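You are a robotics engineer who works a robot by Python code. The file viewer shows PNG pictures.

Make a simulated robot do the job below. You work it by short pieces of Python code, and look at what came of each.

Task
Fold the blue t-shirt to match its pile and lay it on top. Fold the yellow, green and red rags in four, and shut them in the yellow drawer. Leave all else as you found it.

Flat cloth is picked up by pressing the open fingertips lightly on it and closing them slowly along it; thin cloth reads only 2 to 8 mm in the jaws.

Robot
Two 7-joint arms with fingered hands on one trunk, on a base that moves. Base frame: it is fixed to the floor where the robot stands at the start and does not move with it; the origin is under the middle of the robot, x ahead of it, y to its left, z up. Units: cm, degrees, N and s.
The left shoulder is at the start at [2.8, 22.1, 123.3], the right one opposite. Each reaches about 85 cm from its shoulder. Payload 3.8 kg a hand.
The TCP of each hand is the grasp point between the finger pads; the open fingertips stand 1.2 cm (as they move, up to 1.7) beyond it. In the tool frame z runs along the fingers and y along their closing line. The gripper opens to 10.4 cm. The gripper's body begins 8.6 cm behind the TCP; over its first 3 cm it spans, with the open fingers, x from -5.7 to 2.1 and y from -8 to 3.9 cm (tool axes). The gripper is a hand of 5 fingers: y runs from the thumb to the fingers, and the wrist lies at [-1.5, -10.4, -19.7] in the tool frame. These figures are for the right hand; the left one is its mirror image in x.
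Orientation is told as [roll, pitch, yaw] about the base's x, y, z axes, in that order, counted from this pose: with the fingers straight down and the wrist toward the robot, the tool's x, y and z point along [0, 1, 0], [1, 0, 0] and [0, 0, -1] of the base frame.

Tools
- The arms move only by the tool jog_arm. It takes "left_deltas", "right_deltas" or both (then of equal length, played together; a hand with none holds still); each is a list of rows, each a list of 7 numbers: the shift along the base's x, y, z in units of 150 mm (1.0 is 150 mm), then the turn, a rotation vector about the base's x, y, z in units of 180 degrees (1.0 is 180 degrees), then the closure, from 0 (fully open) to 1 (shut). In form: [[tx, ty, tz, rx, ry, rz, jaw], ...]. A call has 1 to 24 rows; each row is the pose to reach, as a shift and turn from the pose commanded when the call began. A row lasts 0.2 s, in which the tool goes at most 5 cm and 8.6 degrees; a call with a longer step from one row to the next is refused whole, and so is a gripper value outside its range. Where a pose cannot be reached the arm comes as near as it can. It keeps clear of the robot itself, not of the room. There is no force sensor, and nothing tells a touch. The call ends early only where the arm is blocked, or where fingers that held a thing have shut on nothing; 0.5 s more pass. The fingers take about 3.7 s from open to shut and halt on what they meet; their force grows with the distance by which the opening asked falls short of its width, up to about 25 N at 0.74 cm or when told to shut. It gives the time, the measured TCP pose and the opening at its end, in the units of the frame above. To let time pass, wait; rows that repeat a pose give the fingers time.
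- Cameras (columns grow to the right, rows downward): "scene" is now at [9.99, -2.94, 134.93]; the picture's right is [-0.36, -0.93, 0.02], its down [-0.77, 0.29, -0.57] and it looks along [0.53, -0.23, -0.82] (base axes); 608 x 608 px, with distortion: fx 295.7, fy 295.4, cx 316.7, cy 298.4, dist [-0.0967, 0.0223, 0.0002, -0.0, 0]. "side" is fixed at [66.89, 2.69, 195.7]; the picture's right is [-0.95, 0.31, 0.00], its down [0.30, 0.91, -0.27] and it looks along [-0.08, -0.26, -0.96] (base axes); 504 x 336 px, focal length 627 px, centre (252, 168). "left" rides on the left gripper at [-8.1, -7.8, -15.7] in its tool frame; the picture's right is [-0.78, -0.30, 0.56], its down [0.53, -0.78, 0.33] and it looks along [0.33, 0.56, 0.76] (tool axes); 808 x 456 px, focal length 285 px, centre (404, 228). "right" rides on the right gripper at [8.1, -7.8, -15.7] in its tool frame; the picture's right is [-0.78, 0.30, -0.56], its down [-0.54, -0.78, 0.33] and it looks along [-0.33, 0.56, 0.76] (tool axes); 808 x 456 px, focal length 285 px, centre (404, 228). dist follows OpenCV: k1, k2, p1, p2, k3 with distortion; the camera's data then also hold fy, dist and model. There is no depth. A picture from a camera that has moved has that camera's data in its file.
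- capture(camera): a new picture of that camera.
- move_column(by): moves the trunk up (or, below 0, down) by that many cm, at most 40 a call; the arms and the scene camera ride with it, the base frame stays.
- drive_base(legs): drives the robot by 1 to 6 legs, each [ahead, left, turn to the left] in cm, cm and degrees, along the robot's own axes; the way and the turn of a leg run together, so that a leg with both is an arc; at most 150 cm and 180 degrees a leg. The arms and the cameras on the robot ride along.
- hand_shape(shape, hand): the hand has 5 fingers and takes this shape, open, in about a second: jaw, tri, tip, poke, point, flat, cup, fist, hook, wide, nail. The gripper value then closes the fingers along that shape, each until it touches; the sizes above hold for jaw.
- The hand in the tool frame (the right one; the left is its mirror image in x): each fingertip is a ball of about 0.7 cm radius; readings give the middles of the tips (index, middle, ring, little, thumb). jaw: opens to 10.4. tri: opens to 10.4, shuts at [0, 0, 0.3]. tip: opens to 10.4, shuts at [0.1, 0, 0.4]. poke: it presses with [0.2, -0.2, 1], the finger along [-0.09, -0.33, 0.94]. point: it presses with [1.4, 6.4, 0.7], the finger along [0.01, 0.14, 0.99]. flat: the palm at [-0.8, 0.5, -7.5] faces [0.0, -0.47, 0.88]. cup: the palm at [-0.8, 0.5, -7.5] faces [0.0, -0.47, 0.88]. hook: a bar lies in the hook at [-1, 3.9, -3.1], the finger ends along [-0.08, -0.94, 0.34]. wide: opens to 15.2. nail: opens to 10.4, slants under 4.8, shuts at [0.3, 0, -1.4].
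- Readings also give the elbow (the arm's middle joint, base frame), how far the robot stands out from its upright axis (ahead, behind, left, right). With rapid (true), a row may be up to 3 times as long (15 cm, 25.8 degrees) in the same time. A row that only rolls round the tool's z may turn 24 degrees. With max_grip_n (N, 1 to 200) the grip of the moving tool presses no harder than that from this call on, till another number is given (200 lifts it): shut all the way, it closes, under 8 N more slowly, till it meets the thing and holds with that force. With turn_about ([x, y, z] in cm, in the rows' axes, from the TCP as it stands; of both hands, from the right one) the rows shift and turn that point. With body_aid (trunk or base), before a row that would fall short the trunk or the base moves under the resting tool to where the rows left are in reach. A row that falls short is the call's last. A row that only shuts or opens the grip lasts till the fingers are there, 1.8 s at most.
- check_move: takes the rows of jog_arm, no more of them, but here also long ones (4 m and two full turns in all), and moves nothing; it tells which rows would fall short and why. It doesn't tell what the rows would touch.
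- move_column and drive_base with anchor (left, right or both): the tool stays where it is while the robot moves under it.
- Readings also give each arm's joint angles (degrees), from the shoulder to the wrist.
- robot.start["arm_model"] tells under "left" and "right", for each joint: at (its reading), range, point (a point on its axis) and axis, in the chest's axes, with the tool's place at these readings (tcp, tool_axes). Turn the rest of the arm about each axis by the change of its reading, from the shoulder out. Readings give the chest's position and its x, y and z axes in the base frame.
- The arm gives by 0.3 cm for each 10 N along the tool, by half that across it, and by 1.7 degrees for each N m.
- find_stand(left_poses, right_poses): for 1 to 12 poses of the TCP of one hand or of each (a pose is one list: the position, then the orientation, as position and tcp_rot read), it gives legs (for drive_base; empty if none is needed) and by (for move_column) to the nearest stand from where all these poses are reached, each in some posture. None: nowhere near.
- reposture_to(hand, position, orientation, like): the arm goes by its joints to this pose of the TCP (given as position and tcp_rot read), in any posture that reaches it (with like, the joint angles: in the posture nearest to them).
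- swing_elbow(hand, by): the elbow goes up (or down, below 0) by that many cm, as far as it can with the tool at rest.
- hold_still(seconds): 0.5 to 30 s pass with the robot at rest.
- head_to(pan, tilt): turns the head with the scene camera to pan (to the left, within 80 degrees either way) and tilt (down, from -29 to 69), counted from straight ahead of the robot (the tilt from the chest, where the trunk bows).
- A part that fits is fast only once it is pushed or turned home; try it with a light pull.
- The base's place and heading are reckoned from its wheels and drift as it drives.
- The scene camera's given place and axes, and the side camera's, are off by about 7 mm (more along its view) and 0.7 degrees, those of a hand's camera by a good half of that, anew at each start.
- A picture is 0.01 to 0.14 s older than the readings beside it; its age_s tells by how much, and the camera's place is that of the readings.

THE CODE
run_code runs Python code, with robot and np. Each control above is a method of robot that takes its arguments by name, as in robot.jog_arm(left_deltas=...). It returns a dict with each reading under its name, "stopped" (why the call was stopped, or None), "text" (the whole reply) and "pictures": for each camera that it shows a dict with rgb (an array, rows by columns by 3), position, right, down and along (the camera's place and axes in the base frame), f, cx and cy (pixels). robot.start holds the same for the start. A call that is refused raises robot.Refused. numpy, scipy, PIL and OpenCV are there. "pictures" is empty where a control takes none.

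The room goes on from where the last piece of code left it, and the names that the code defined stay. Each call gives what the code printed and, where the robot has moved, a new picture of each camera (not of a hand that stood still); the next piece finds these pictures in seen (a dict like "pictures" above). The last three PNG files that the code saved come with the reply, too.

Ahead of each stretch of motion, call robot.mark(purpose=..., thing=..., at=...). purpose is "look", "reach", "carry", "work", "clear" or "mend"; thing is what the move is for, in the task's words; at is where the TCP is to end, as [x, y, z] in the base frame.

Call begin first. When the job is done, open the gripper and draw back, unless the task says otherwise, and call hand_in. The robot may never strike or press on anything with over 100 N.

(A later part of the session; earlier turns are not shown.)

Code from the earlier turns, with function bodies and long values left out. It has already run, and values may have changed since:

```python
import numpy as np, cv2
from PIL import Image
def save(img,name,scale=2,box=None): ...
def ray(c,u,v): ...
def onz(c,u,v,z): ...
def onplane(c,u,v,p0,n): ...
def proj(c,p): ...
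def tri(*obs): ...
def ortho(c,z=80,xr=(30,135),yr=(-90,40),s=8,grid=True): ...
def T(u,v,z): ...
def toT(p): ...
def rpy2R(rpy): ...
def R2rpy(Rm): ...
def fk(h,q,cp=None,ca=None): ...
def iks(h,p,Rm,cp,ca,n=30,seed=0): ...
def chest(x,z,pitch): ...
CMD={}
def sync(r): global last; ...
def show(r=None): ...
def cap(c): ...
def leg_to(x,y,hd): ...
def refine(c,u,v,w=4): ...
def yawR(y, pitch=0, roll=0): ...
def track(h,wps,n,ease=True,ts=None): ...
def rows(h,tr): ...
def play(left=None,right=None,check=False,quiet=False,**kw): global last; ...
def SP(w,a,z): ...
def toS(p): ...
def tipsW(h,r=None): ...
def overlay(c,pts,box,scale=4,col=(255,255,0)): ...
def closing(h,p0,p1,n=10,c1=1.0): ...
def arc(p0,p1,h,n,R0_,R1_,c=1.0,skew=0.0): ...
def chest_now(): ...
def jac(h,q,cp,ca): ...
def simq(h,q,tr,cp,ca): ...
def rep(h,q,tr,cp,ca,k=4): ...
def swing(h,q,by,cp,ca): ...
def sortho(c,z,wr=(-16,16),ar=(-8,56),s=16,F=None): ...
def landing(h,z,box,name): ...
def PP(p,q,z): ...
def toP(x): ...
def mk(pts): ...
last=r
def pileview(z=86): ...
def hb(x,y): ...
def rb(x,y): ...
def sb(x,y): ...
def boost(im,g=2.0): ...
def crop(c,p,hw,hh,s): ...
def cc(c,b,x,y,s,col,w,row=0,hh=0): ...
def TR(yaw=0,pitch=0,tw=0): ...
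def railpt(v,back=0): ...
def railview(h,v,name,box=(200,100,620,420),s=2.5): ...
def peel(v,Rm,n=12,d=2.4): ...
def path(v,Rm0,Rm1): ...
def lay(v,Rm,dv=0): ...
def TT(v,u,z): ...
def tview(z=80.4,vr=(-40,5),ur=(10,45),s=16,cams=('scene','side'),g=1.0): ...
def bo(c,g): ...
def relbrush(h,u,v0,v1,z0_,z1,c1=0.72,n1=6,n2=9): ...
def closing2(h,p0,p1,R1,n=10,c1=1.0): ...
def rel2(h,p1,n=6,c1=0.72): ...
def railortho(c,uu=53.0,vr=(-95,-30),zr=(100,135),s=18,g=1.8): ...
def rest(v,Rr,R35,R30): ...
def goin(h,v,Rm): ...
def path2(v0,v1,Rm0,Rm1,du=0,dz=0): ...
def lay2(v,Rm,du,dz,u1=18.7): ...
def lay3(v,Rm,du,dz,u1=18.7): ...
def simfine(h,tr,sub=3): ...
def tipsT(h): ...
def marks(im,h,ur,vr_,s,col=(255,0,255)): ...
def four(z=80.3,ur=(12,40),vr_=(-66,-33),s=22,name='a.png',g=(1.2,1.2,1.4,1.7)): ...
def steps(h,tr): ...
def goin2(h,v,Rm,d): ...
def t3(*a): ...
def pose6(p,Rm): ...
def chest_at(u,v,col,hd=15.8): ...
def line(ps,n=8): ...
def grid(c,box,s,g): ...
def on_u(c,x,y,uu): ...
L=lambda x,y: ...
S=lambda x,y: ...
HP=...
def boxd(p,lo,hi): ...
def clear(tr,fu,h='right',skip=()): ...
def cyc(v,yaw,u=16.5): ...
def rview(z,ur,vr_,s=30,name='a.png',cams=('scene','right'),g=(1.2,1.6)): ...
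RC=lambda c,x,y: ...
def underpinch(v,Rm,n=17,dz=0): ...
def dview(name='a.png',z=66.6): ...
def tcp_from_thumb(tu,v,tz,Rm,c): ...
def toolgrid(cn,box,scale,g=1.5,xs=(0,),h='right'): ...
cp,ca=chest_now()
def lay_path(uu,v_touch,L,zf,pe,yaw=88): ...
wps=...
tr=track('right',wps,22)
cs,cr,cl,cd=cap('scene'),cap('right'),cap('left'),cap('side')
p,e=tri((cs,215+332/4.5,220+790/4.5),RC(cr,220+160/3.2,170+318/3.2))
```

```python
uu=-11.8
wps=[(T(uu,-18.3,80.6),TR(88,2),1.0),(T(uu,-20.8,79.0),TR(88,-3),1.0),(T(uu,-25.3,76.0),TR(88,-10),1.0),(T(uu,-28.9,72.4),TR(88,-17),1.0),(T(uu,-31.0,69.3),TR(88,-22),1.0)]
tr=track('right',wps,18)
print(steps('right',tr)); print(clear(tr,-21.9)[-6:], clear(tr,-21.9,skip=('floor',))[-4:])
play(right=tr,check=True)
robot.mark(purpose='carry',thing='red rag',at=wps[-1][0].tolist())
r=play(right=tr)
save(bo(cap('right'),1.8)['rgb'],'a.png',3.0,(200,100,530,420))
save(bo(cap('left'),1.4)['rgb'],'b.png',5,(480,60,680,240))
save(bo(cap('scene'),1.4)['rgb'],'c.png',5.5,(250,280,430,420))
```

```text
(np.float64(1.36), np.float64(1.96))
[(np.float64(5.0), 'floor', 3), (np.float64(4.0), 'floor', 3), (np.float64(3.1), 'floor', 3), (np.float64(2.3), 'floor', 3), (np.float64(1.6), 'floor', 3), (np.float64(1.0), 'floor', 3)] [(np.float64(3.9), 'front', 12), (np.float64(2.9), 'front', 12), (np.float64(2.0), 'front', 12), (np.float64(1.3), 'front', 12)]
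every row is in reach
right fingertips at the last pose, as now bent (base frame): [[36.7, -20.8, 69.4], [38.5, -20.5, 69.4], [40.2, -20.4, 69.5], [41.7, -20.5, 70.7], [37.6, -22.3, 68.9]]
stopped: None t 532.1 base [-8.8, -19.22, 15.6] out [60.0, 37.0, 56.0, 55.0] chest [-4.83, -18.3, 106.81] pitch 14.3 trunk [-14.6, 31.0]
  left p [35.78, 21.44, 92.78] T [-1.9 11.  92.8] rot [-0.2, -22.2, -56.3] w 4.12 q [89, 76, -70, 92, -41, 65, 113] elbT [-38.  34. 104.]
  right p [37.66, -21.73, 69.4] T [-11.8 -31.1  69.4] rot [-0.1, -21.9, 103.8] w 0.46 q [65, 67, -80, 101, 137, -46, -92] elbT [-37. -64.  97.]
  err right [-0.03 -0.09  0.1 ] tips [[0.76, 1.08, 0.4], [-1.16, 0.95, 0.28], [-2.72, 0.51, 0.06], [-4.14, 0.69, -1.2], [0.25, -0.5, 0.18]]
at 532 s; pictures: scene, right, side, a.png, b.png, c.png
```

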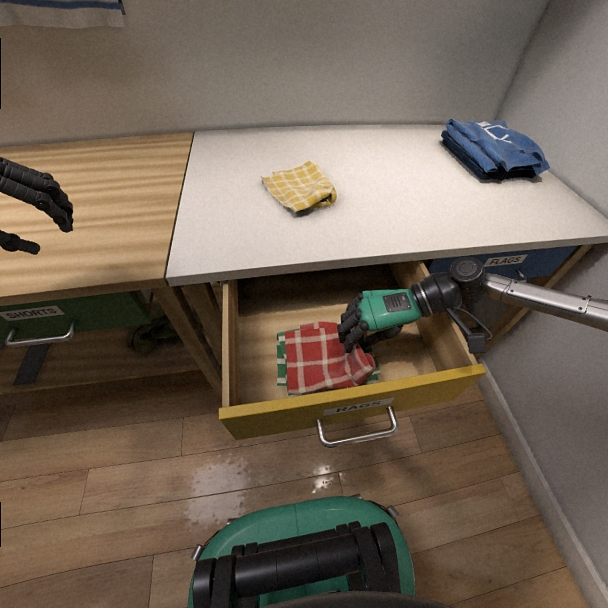

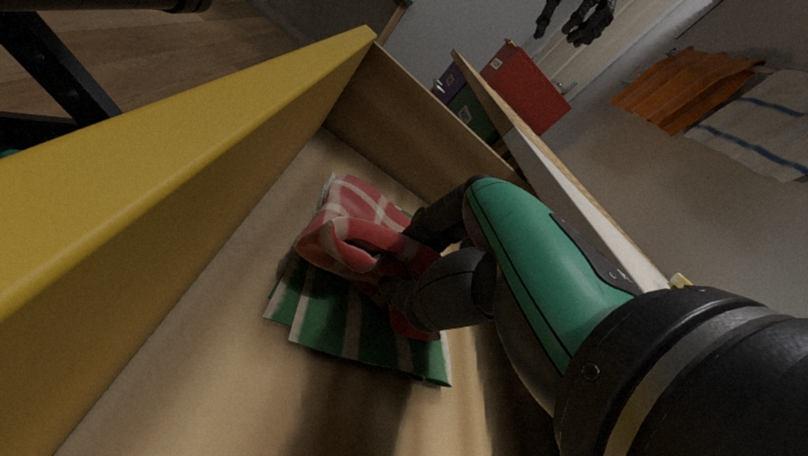

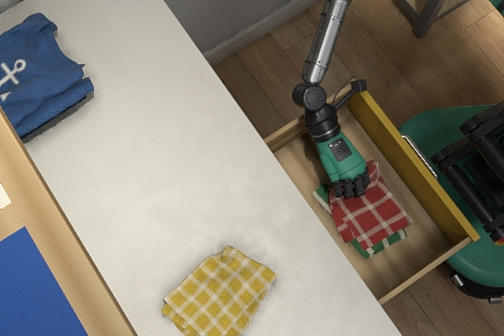

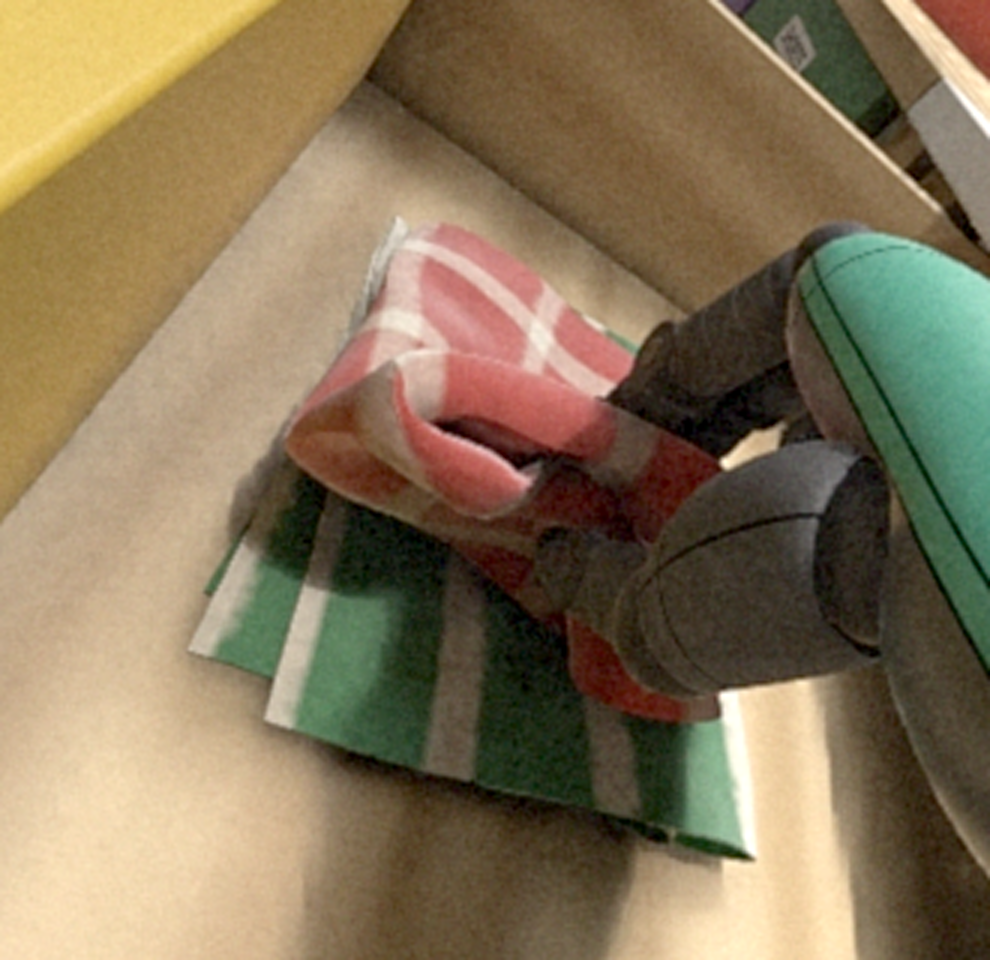

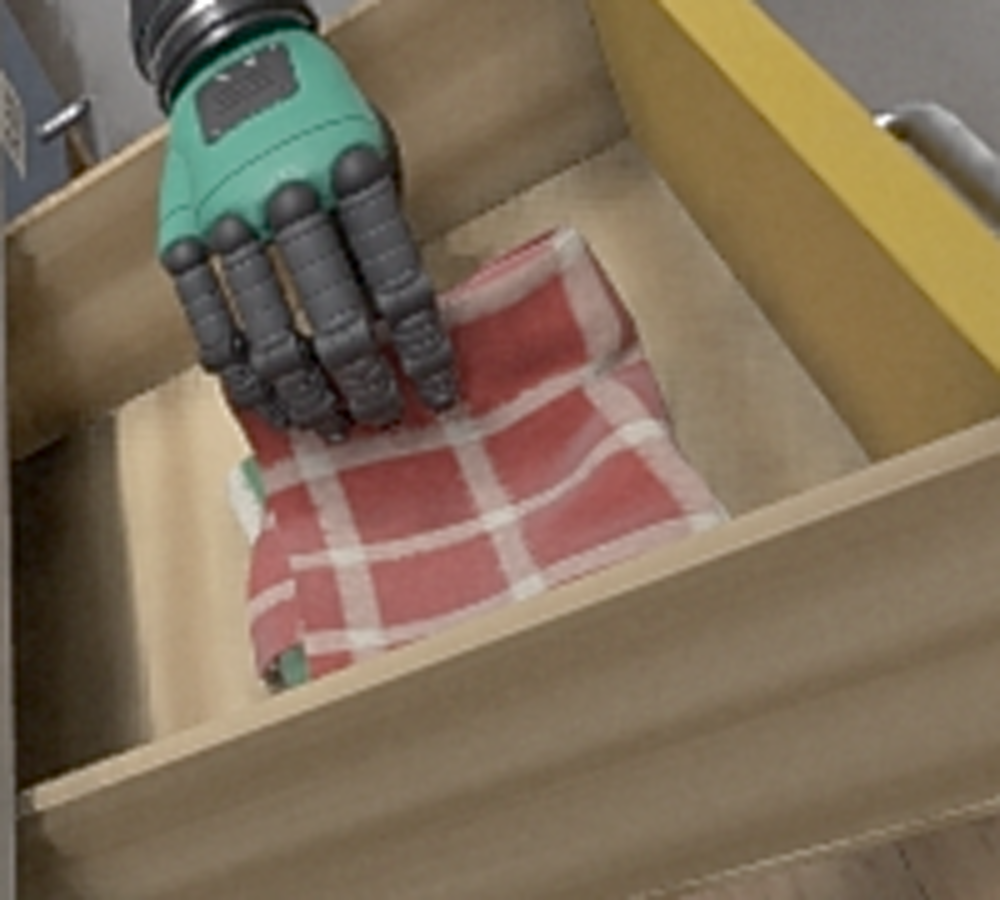

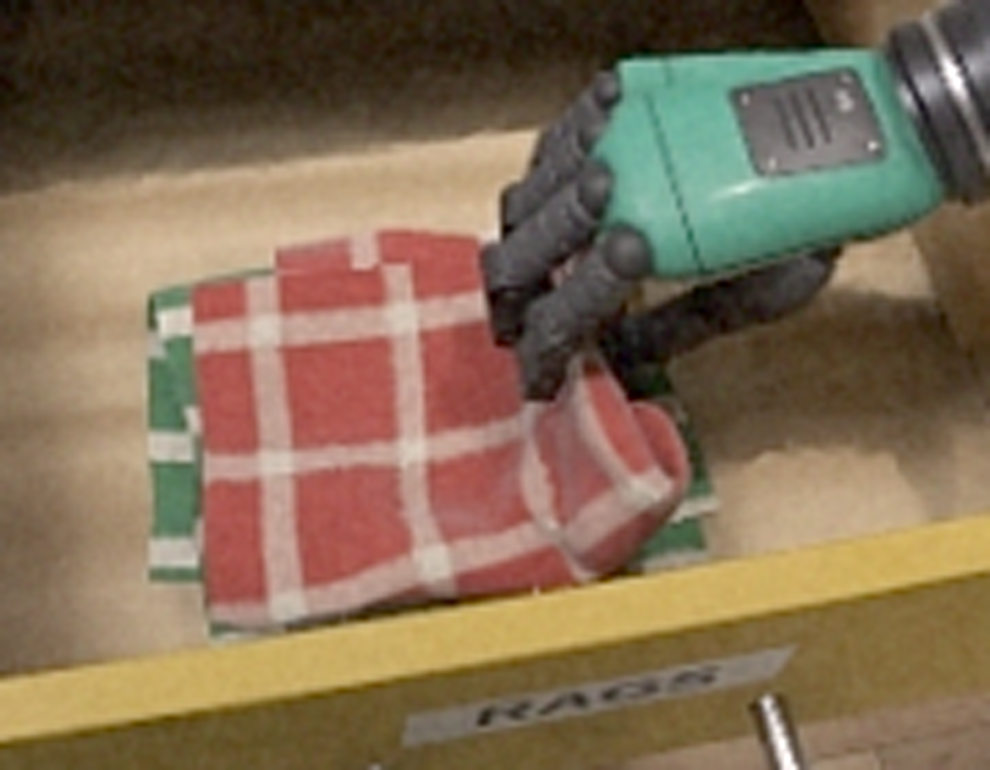

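```python
wps=[(T(uu+0.1,-31.2,69.6),TR(88,-22),0.8),(T(uu+0.3,-31.9,70.3),TR(88,-21),0.55),(T(uu+0.6,-33.6,71.6),TR(88,-18),0.45)]
tr=track('right',wps,13,ease=False,ts=[4,9,13])
print(steps('right',tr)); print(clear(tr,-21.9), clear(tr,-21.9,skip=('floor',))[-4:])
robot.mark(purpose='clear',thing='red rag',at=wps[-1][0].tolist())
r=play(right=tr)
print(tipsT('right'))
save(bo(cap('right'),1.8)['rgb'],'a.png',3.0,(200,100,530,420))
save(bo(cap('left'),1.4)['rgb'],'b.png',5,(480,60,680,240))
save(bo(cap('scene'),1.4)['rgb'],'c.png',5.5,(250,280,430,420))
```

```text
(np.float64(0.67), np.float64(0.75))
[(np.float64(1.0), 'floor', 3), (np.float64(1.1), 'floor', 3), (np.float64(1.2), 'floor', 3), (np.float64(1.3), 'floor', 3), (np.float64(1.4), 'floor', 3), (np.float64(1.5), 'floor', 3), (np.float64(1.7), 'floor', 3), (np.float64(1.8), 'floor', 3), (np.float64(2.0), 'floor', 3), (np.float64(2.3), 'floor', 3), (np.float64(2.6), 'floor', 3), (np.float64(3.0), 'floor', 3), (np.float64(2.6), 'rw', 9)] [(np.float64(3.0), 'rw', 12), (np.float64(3.4), 'rw', 12), (np.float64(3.0), 'rw', 9), (np.float64(2.6), 'rw', 9)]
stopped: None t 535.3 base [-8.8, -19.22, 15.6] out [60.0, 37.0, 56.0, 55.0] chest [-4.79, -18.29, 106.72] pitch 14.4 trunk [-14.6, 31.0]
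  left p [35.76, 21.44, 92.78] T [-1.9 11.  92.8] rot [-0.2, -22.2, -56.3] w 4.12 q [89, 76, -70, 92, -41, 66, 114] elbT [-38.  34. 104.]
  right p [38.9, -24.08, 71.75] T [-11.3 -33.7  71.8] rot [-0.1, -17.8, 103.7] w 5.64 q [72, 70, -82, 103, 134, -49, -86] elbT [-37. -65.  99.]
  err right [-0.07 -0.1   0.15] tips [[0.66, 3.58, 0.43], [-1.12, 3.49, 0.37], [-2.71, 3.55, -0.01], [-4.22, 3.9, -1.13], [-0.01, -3.64, 0.32]]
[[-11.83, -30.11, 72.43], [-10.05, -30.28, 72.47], [-8.46, -30.4, 72.85], [-6.96, -30.47, 74.03], [-11.41, -37.04, 70.33]]
at 535 s; pictures: scene, right, side, a.png, b.png, c.png
```

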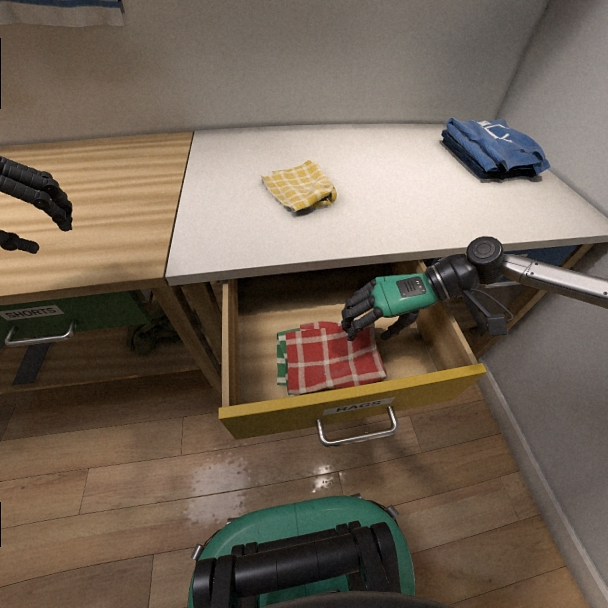

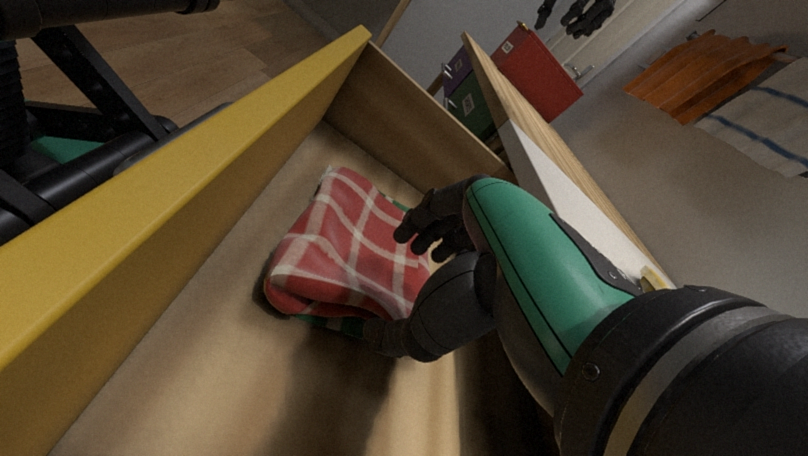

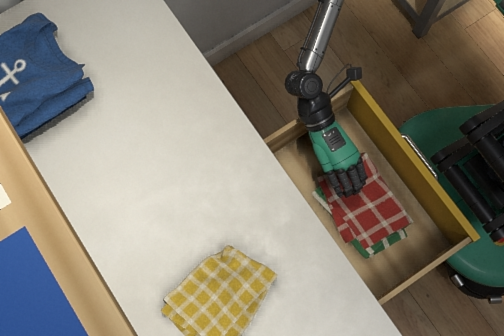

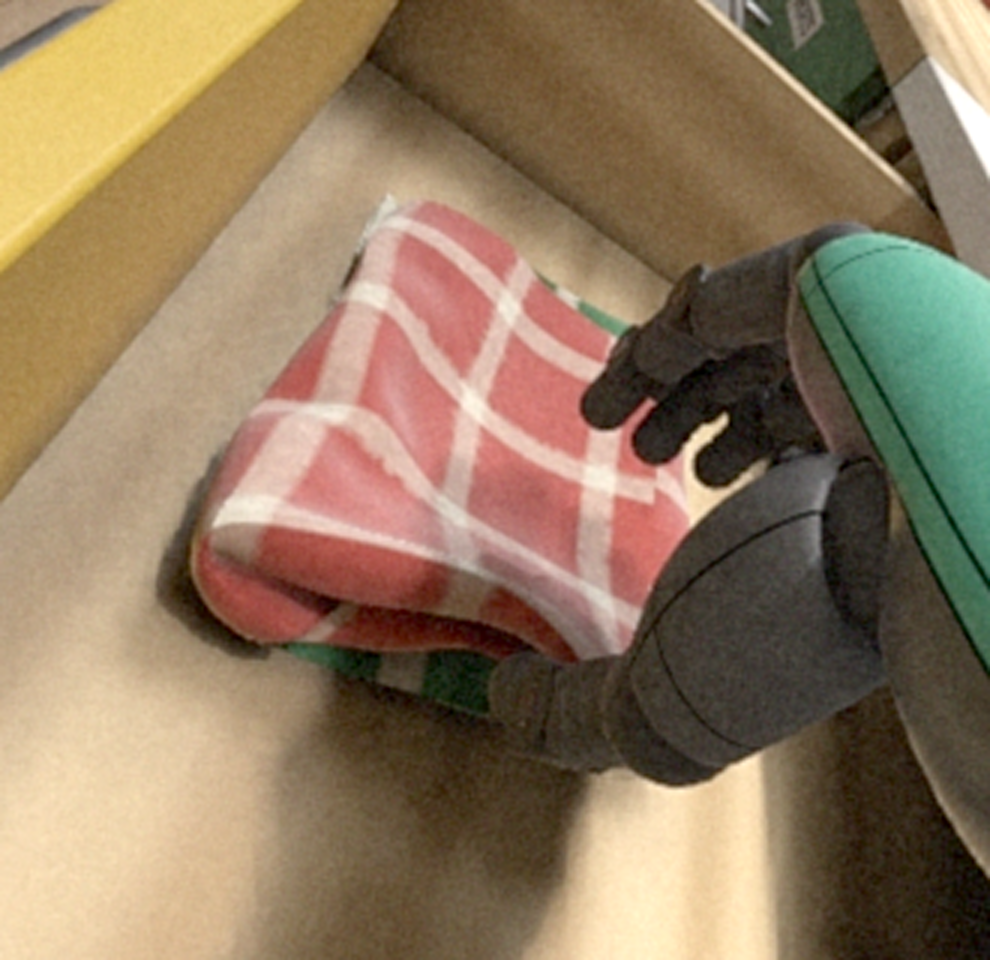

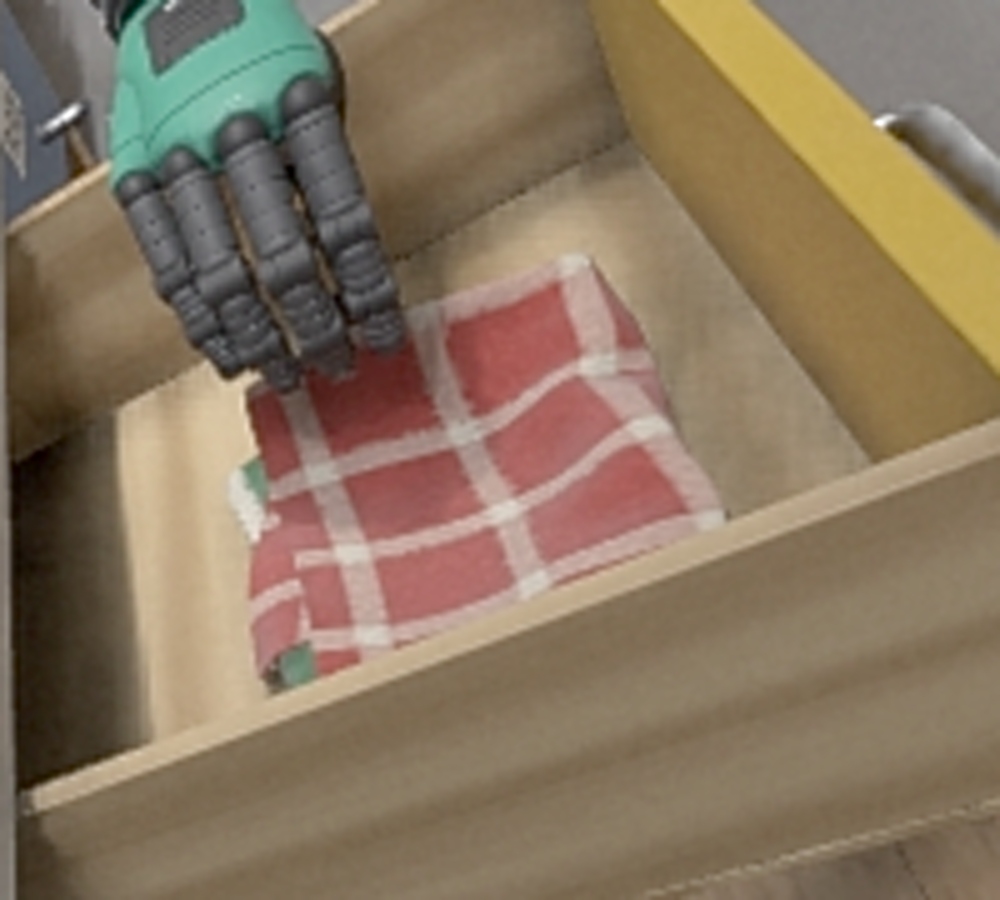

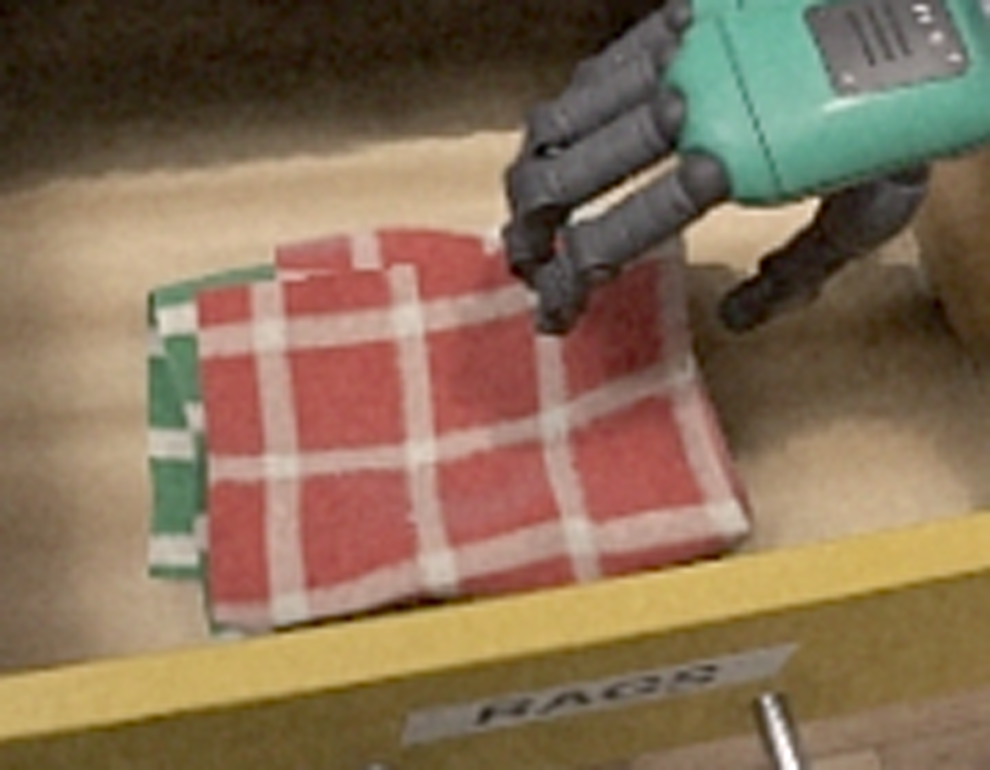

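```python
ims=[sortho(bo(cap(n),1.1),81.0,(6,40),(-40,-10),24,T) for n in ('scene','side')]
Image.fromarray(np.hstack(ims)).save('a.png')
save(bo(cap('scene'),1.1)['rgb'],'b.png',10,(250,150,350,225))
save(bo(cap('left'),1.1)['rgb'],'c.png',9,(330,130,440,225))
```

```text
at 535 s; pictures: a.png, b.png, c.png
```

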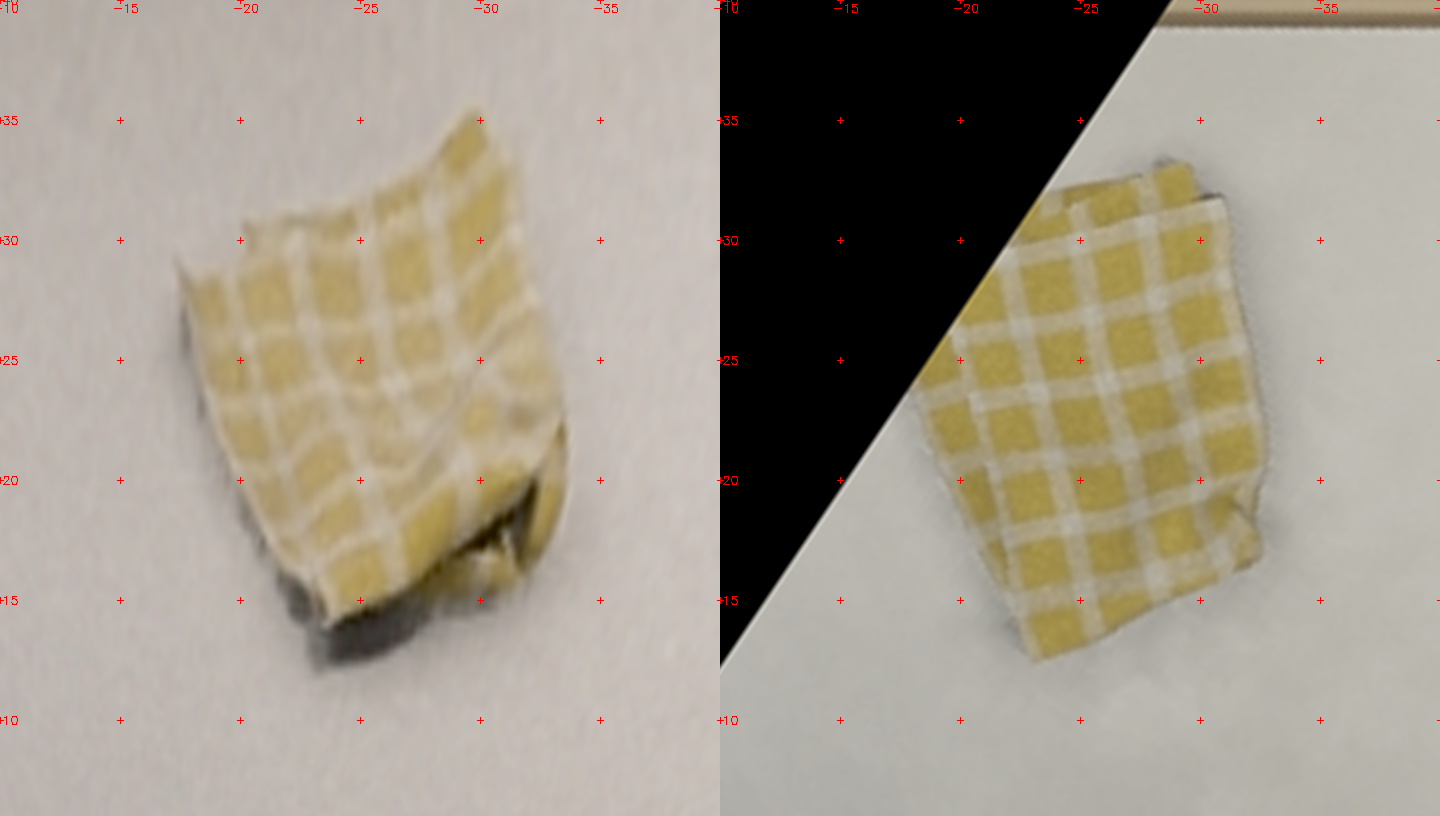

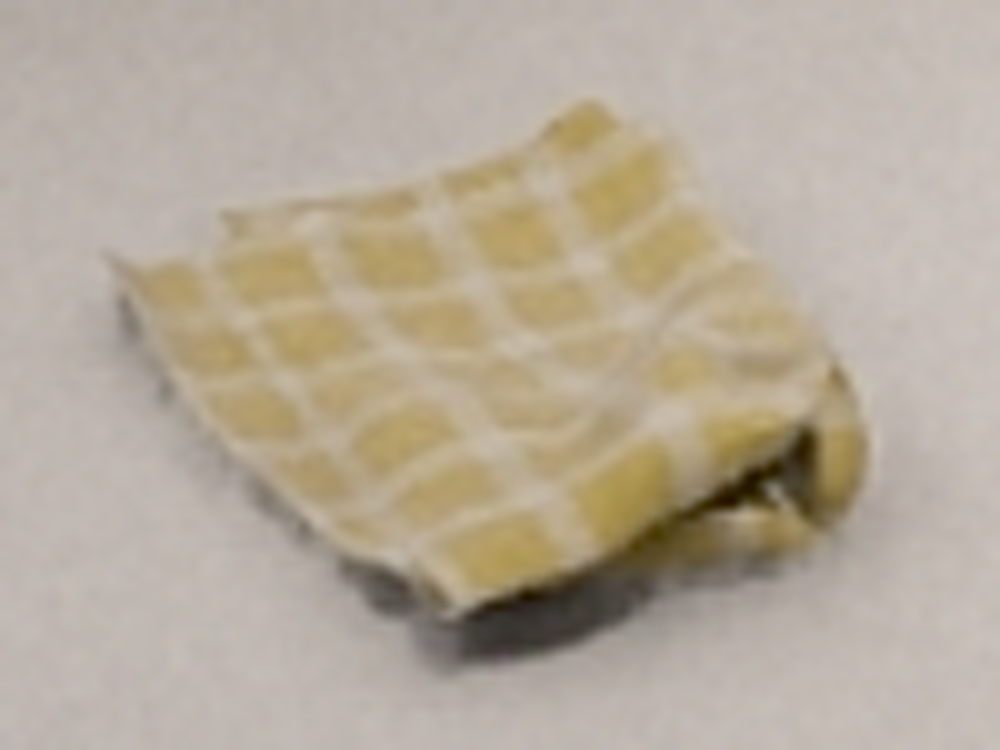

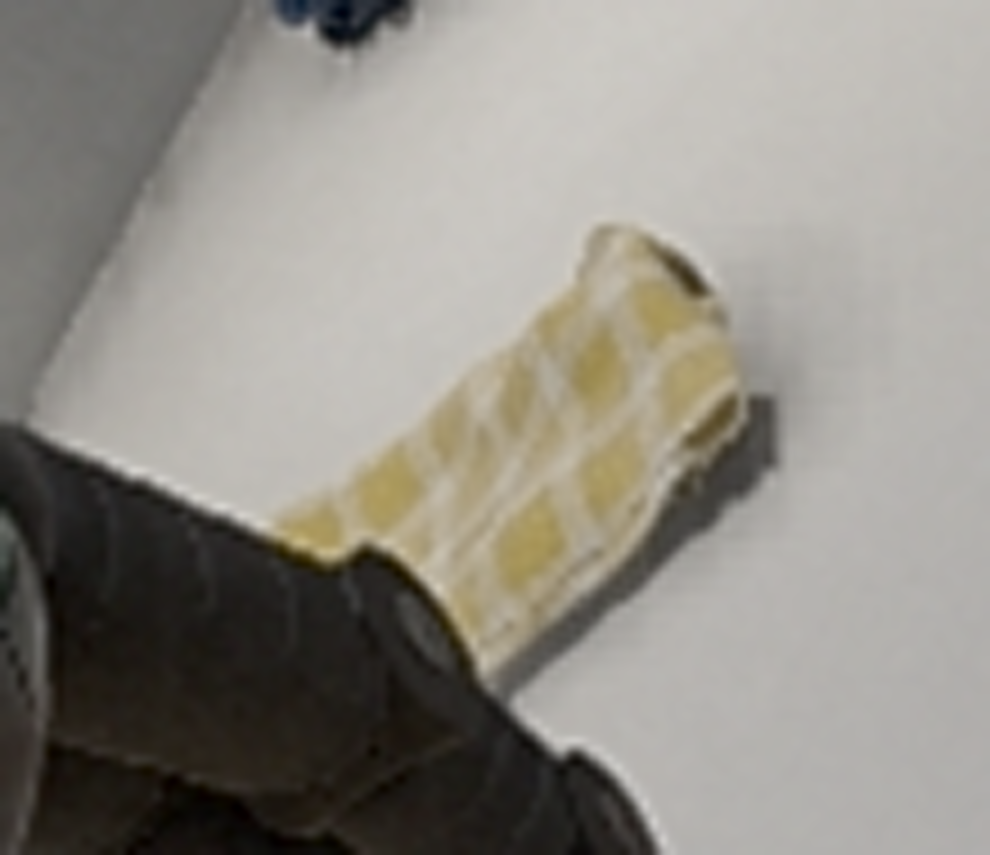

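```python
cp,ca=chest_now()
Ry=TR(15,6)
wps=[(T(-10.8,-33.3,78),TR(86,-11),0.42),(T(-8,-32,86),TR(70,-4),0.36),(T(3,-29,89),TR(40,3),0.28),(T(13.5,-26.6,86.3),TR(19,6),0.25),(T(15.9,-26.25,83.6),Ry,0.25),(T(15.9,-26.25,81.75),Ry,0.25)]
tr=track('right',wps,24)
print(steps('right',tr)); print([c[:2] for c in clear(tr,-21.9)])
q=rep('right',np.array(last['right_joint angles']),tr,cp,ca,4)
# preview rest
sv=[x for x in CMD['right']]; CMD['right']=[wps[-1][0],Ry,0.25]
w2=[(T(-3.0,-27.5,81.5),TR(2,6),0.25),(T(-2.5,-28.5,83.5),TR(2,-15),0.25),(tcp_from_thumb(-4,-29,76.5,TR(2,-42),0.25),TR(2,-42),0.25),(tcp_from_thumb(-1.3,-29,79.5,TR(2,-54),0.66),TR(2,-54),0.66),(T(3,-29,90.5),TR(2,-28),1.0),(T(1.5,-28,98),TR(12,-18),1.0),(T(-7,-23,97),TR(52,-4),1.0),(T(-11.5,-18,87),TR(88,3),1.0)]
t2=track('right',w2,50); rep('right',q,t2,cp,ca,4)
CMD['right']=sv
```

```text
(np.float64(2.3), np.float64(4.68))
[(np.float64(3.3), 'rw'), (np.float64(4.4), 'rw'), (np.float64(5.3), 'top'), (np.float64(5.6), 'top'), (np.float64(5.4), 'top'), (np.float64(5.6), 'top'), (np.float64(6.2), 'top'), (np.float64(6.7), 'top'), (np.float64(6.7), 'top'), (np.float64(6.7), 'top'), (np.float64(6.9), 'top'), (np.float64(7.2), 'top'), (np.float64(7.3), 'top'), (np.float64(7.5), 'top'), (np.float64(7.6), 'top'), (np.float64(7.4), 'top'), (np.float64(7.0), 'top'), (np.float64(6.5), 'top'), (np.float64(5.8), 'top'), (np.float64(5.0), 'top'), (np.float64(4.1), 'top'), (np.float64(2.8), 'top'), (np.float64(1.5), 'top'), (np.float64(0.2), 'top')]
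   right 0 [74, 71, -83, 105, 132, -49, -83] elbT [-37. -65. 100.] wrT [-10. -49.  89.] res 0.0
   right 4 [85, 74, -82, 113, 120, -52, -59] elbT [-37. -65. 102.] wrT [-11. -47.  98.] res 0.0
   right 8 [96, 70, -81, 116, 105, -55, -26] elbT [-35. -65. 104.] wrT [-10. -43. 105.] res 0.0
   right 12 [102, 58, -83, 107, 91, -59, 0] elbT [-30. -62. 105.] wrT [ -6. -39. 109.] res 0.0
   right 16 [105, 42, -86, 89, 82, -63, 17] elbT [-24. -56. 106.] wrT [  0. -34. 109.] res 0.0
   right 20 [104, 26, -89, 65, 77, -62, 24] elbT [-20. -49. 106.] wrT [  7. -30. 106.] res 0.0
   right 23 [101, 23, -90, 59, 75, -59, 25] elbT [-20. -47. 104.] wrT [  8. -30. 102.] res 0.0
   right 0 [101, 27, -91, 68, 73, -60, 31] elbT [-21. -49. 104.] wrT [  6. -30. 102.] res 0.0
   right 4 [103, 41, -94, 97, 64, -65, 53] elbT [-24. -55. 105.] wrT [ -3. -30. 102.] res 0.0
   right 8 [103, 48, -95, 115, 58, -72, 69] elbT [-26. -58. 105.] wrT [-11. -29. 102.] res 0.0
   right 12 [103, 54, -97, 126, 41, -72, 79] elbT [-28. -60. 105.] wrT [-15. -30. 101.] res 0.0
   right 16 [96, 57, -102, 132, 9, -71, 93] elbT [-30. -61. 102.] wrT [-20. -31.  95.] res 0.0
   right 20 [85, 55, -109, 127, -28, -76, 108] elbT [-30. -61.  99.] wrT [-22. -31.  86.] res 0.0
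   right 24 [94, 57, -103, 129, -10, -71, 100] elbT [-30. -61. 102.] wrT [-19. -31.  94.] res 0.0
   right 28 [113, 57, -91, 124, 43, -65, 71] elbT [-30. -61. 108.] wrT [-14. -32. 110.] res 0.0
   right 32 [117, 59, -88, 122, 68, -59, 45] elbT [-31. -62. 110.] wrT [-14. -34. 115.] res 0.0
   right 36 [117, 58, -86, 121, 87, -58, 23] elbT [-30. -62. 110.] wrT [-14. -34. 116.] res 0.0
   right 40 [115, 55, -85, 118, 98, -60, 5] elbT [-29. -60. 110.] wrT [-13. -32. 115.] res 0.0
   right 44 [110, 50, -86, 117, 102, -60, -9] elbT [-27. -59. 108.] wrT [-12. -30. 112.] res 0.0
   right 48 [106, 46, -88, 114, 104, -60, -21] elbT [-25. -57. 107.] wrT [-11. -28. 108.] res 0.0
   right 49 [105, 45, -88, 113, 104, -60, -23] elbT [-25. -57. 106.] wrT [-10. -27. 107.] res 0.0
at 535 s; pictures: none, as the robot has not moved
```

```python
tr=track('right',wps,24,ts=[7,17,33,46,51,57])
print(steps('right',tr))
robot.mark(purpose='reach',thing='yellow rag',at=wps[-1][0].tolist())
r=play(right=tr)
print(tipsT('right'))
save(bo(cap('right'),1.2)['rgb'],'a.png',3.0,(220,100,550,400))
rview(81.0,(6,36),(-40,-12),26,'b.png',cams=('scene','side'),g=(1.1,1.1))
dview('c.png',68.0)
```

```text
(np.float64(2.63), np.float64(5.7))
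stopped: None t 540.4 base [-8.8, -19.22, 15.6] out [80.0, 37.0, 56.0, 37.0] chest [-4.8, -18.29, 106.81] pitch 14.4 trunk [-14.6, 31.0]
  left p [35.78, 21.46, 92.75] T [-1.9 11.  92.8] rot [-0.2, -22.2, -56.3] w 4.12 q [89, 76, -70, 92, -41, 65, 113] elbT [-38.  34. 104.]
  right p [63.08, -9.56, 81.81] T [ 15.9 -26.3  81.8] rot [-0.1, 6.0, 30.9] w 8.04 q [100, 23, -88, 59, 74, -59, 25] elbT [-20. -47. 104.]
  err right [ 0.03 -0.03  0.06] tips [[0.61, 4.62, 0.33], [-1.1, 4.62, 0.36], [-2.67, 4.63, -0.06], [-4.22, 4.64, -1.42], [-0.11, -4.65, 0.31]]
[[20.17, -24.51, 81.0], [20.61, -26.16, 80.97], [21.07, -27.67, 81.39], [21.62, -29.12, 82.74], [11.46, -27.61, 81.99]]
at 540 s; pictures: scene, right, side, a.png, b.png, c.png
```

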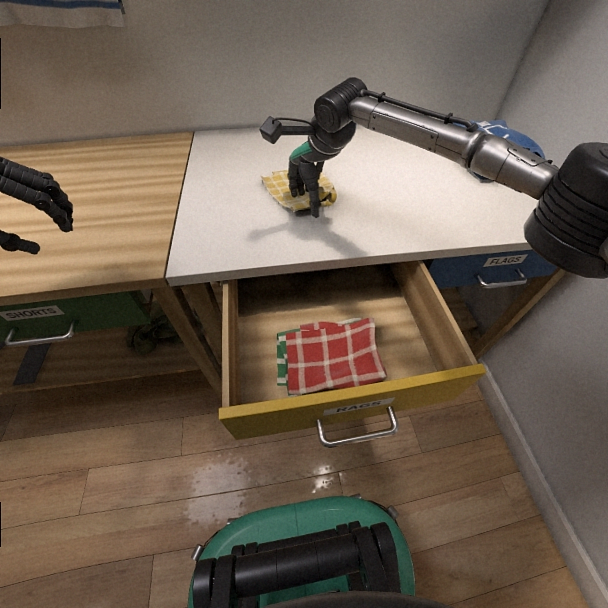

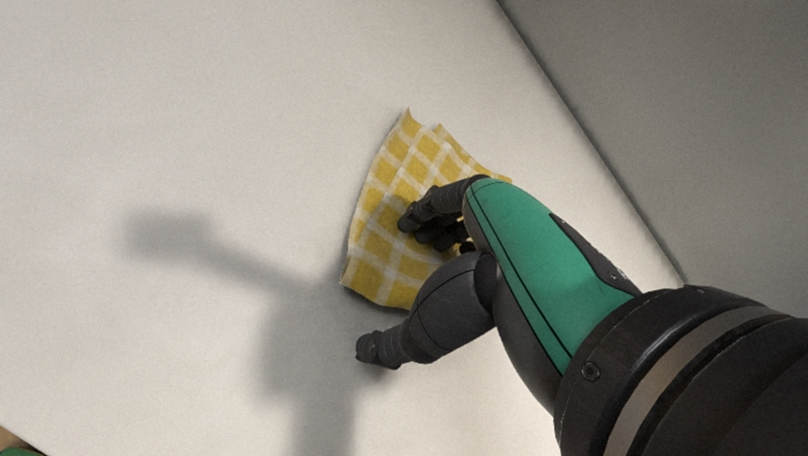

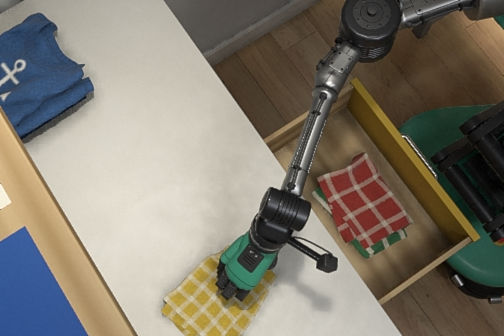

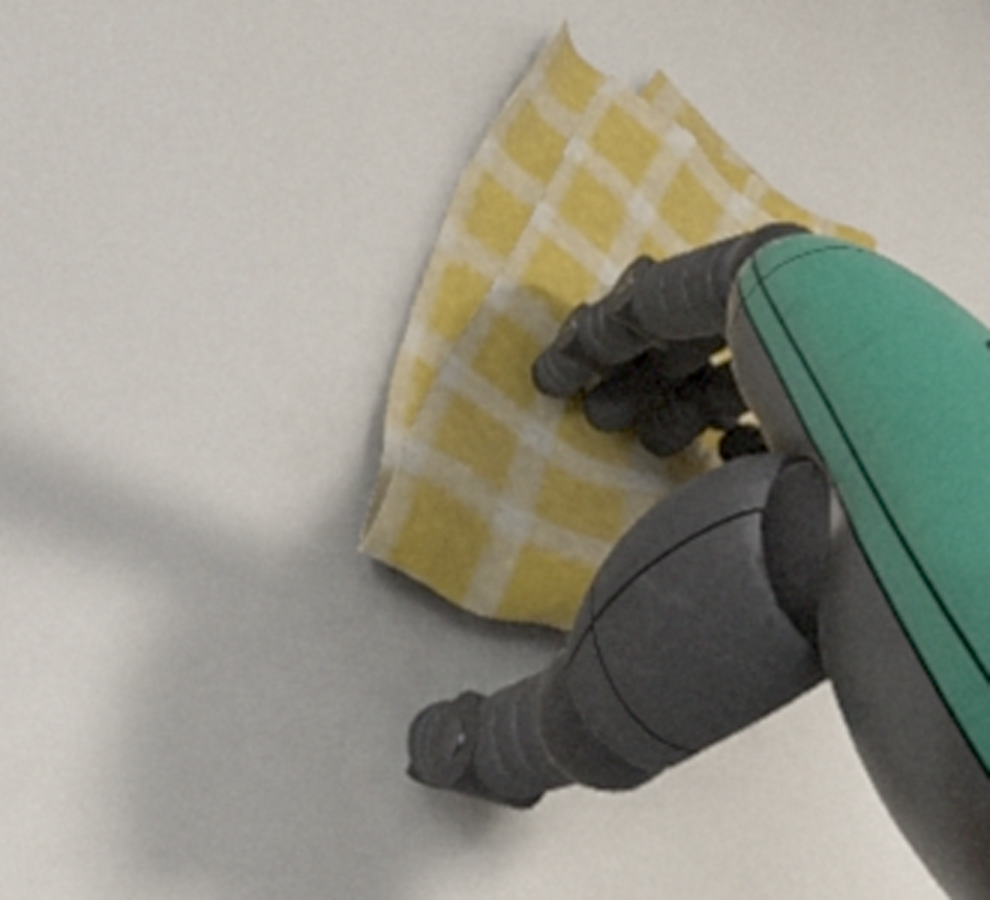

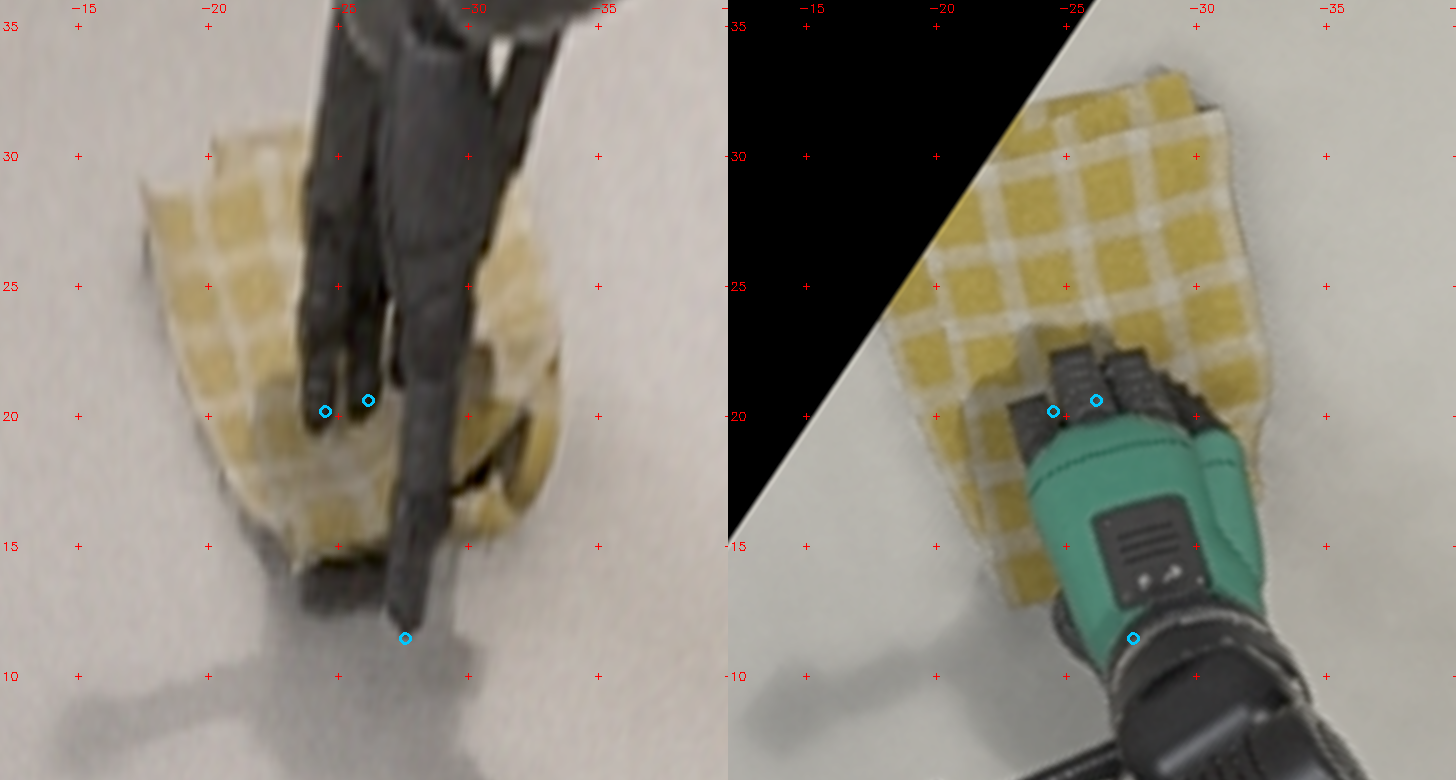

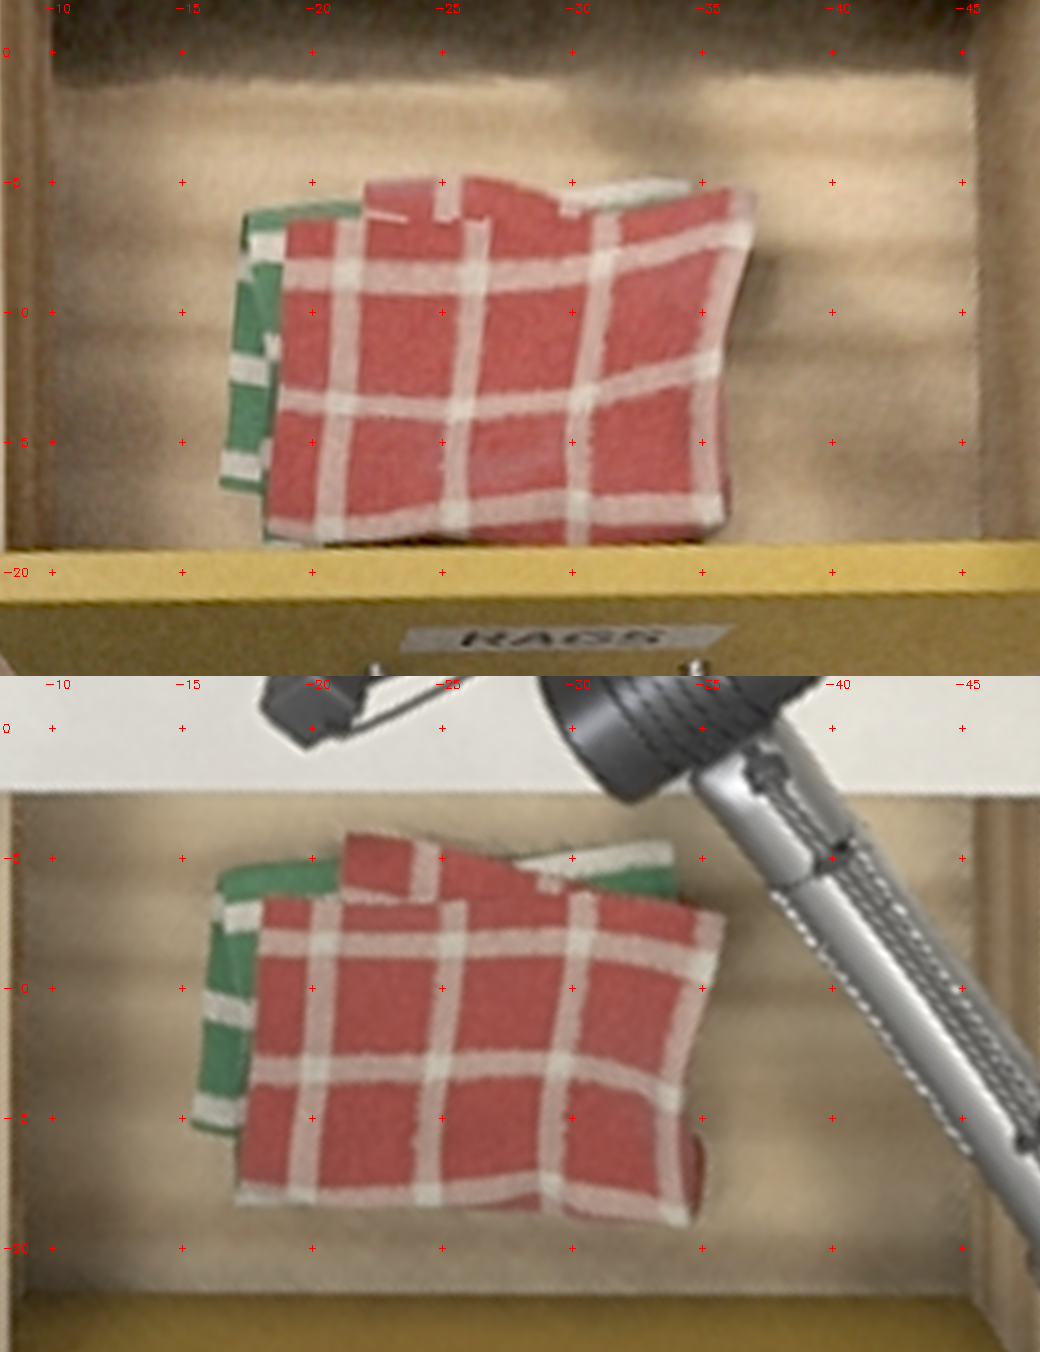

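```python
def avgcap(n,k=6):
    cs=[cap(n) for _ in range(k)]; c=dict(cs[-1]); c['rgb']=np.mean([x['rgb'].astype(float) for x in cs],0).clip(0,255).astype(np.uint8); return c
save(bo(avgcap('left'),1.4)['rgb'],'a.png',9,(510,100,650,210))
save(bo(avgcap('scene'),1.4)['rgb'],'b.png',9,(270,305,400,405))
save(bo(avgcap('side'),1.4)['rgb'],'c.png',9,(305,145,425,265))
```

```text
at 540 s; pictures: a.png, b.png, c.png
```

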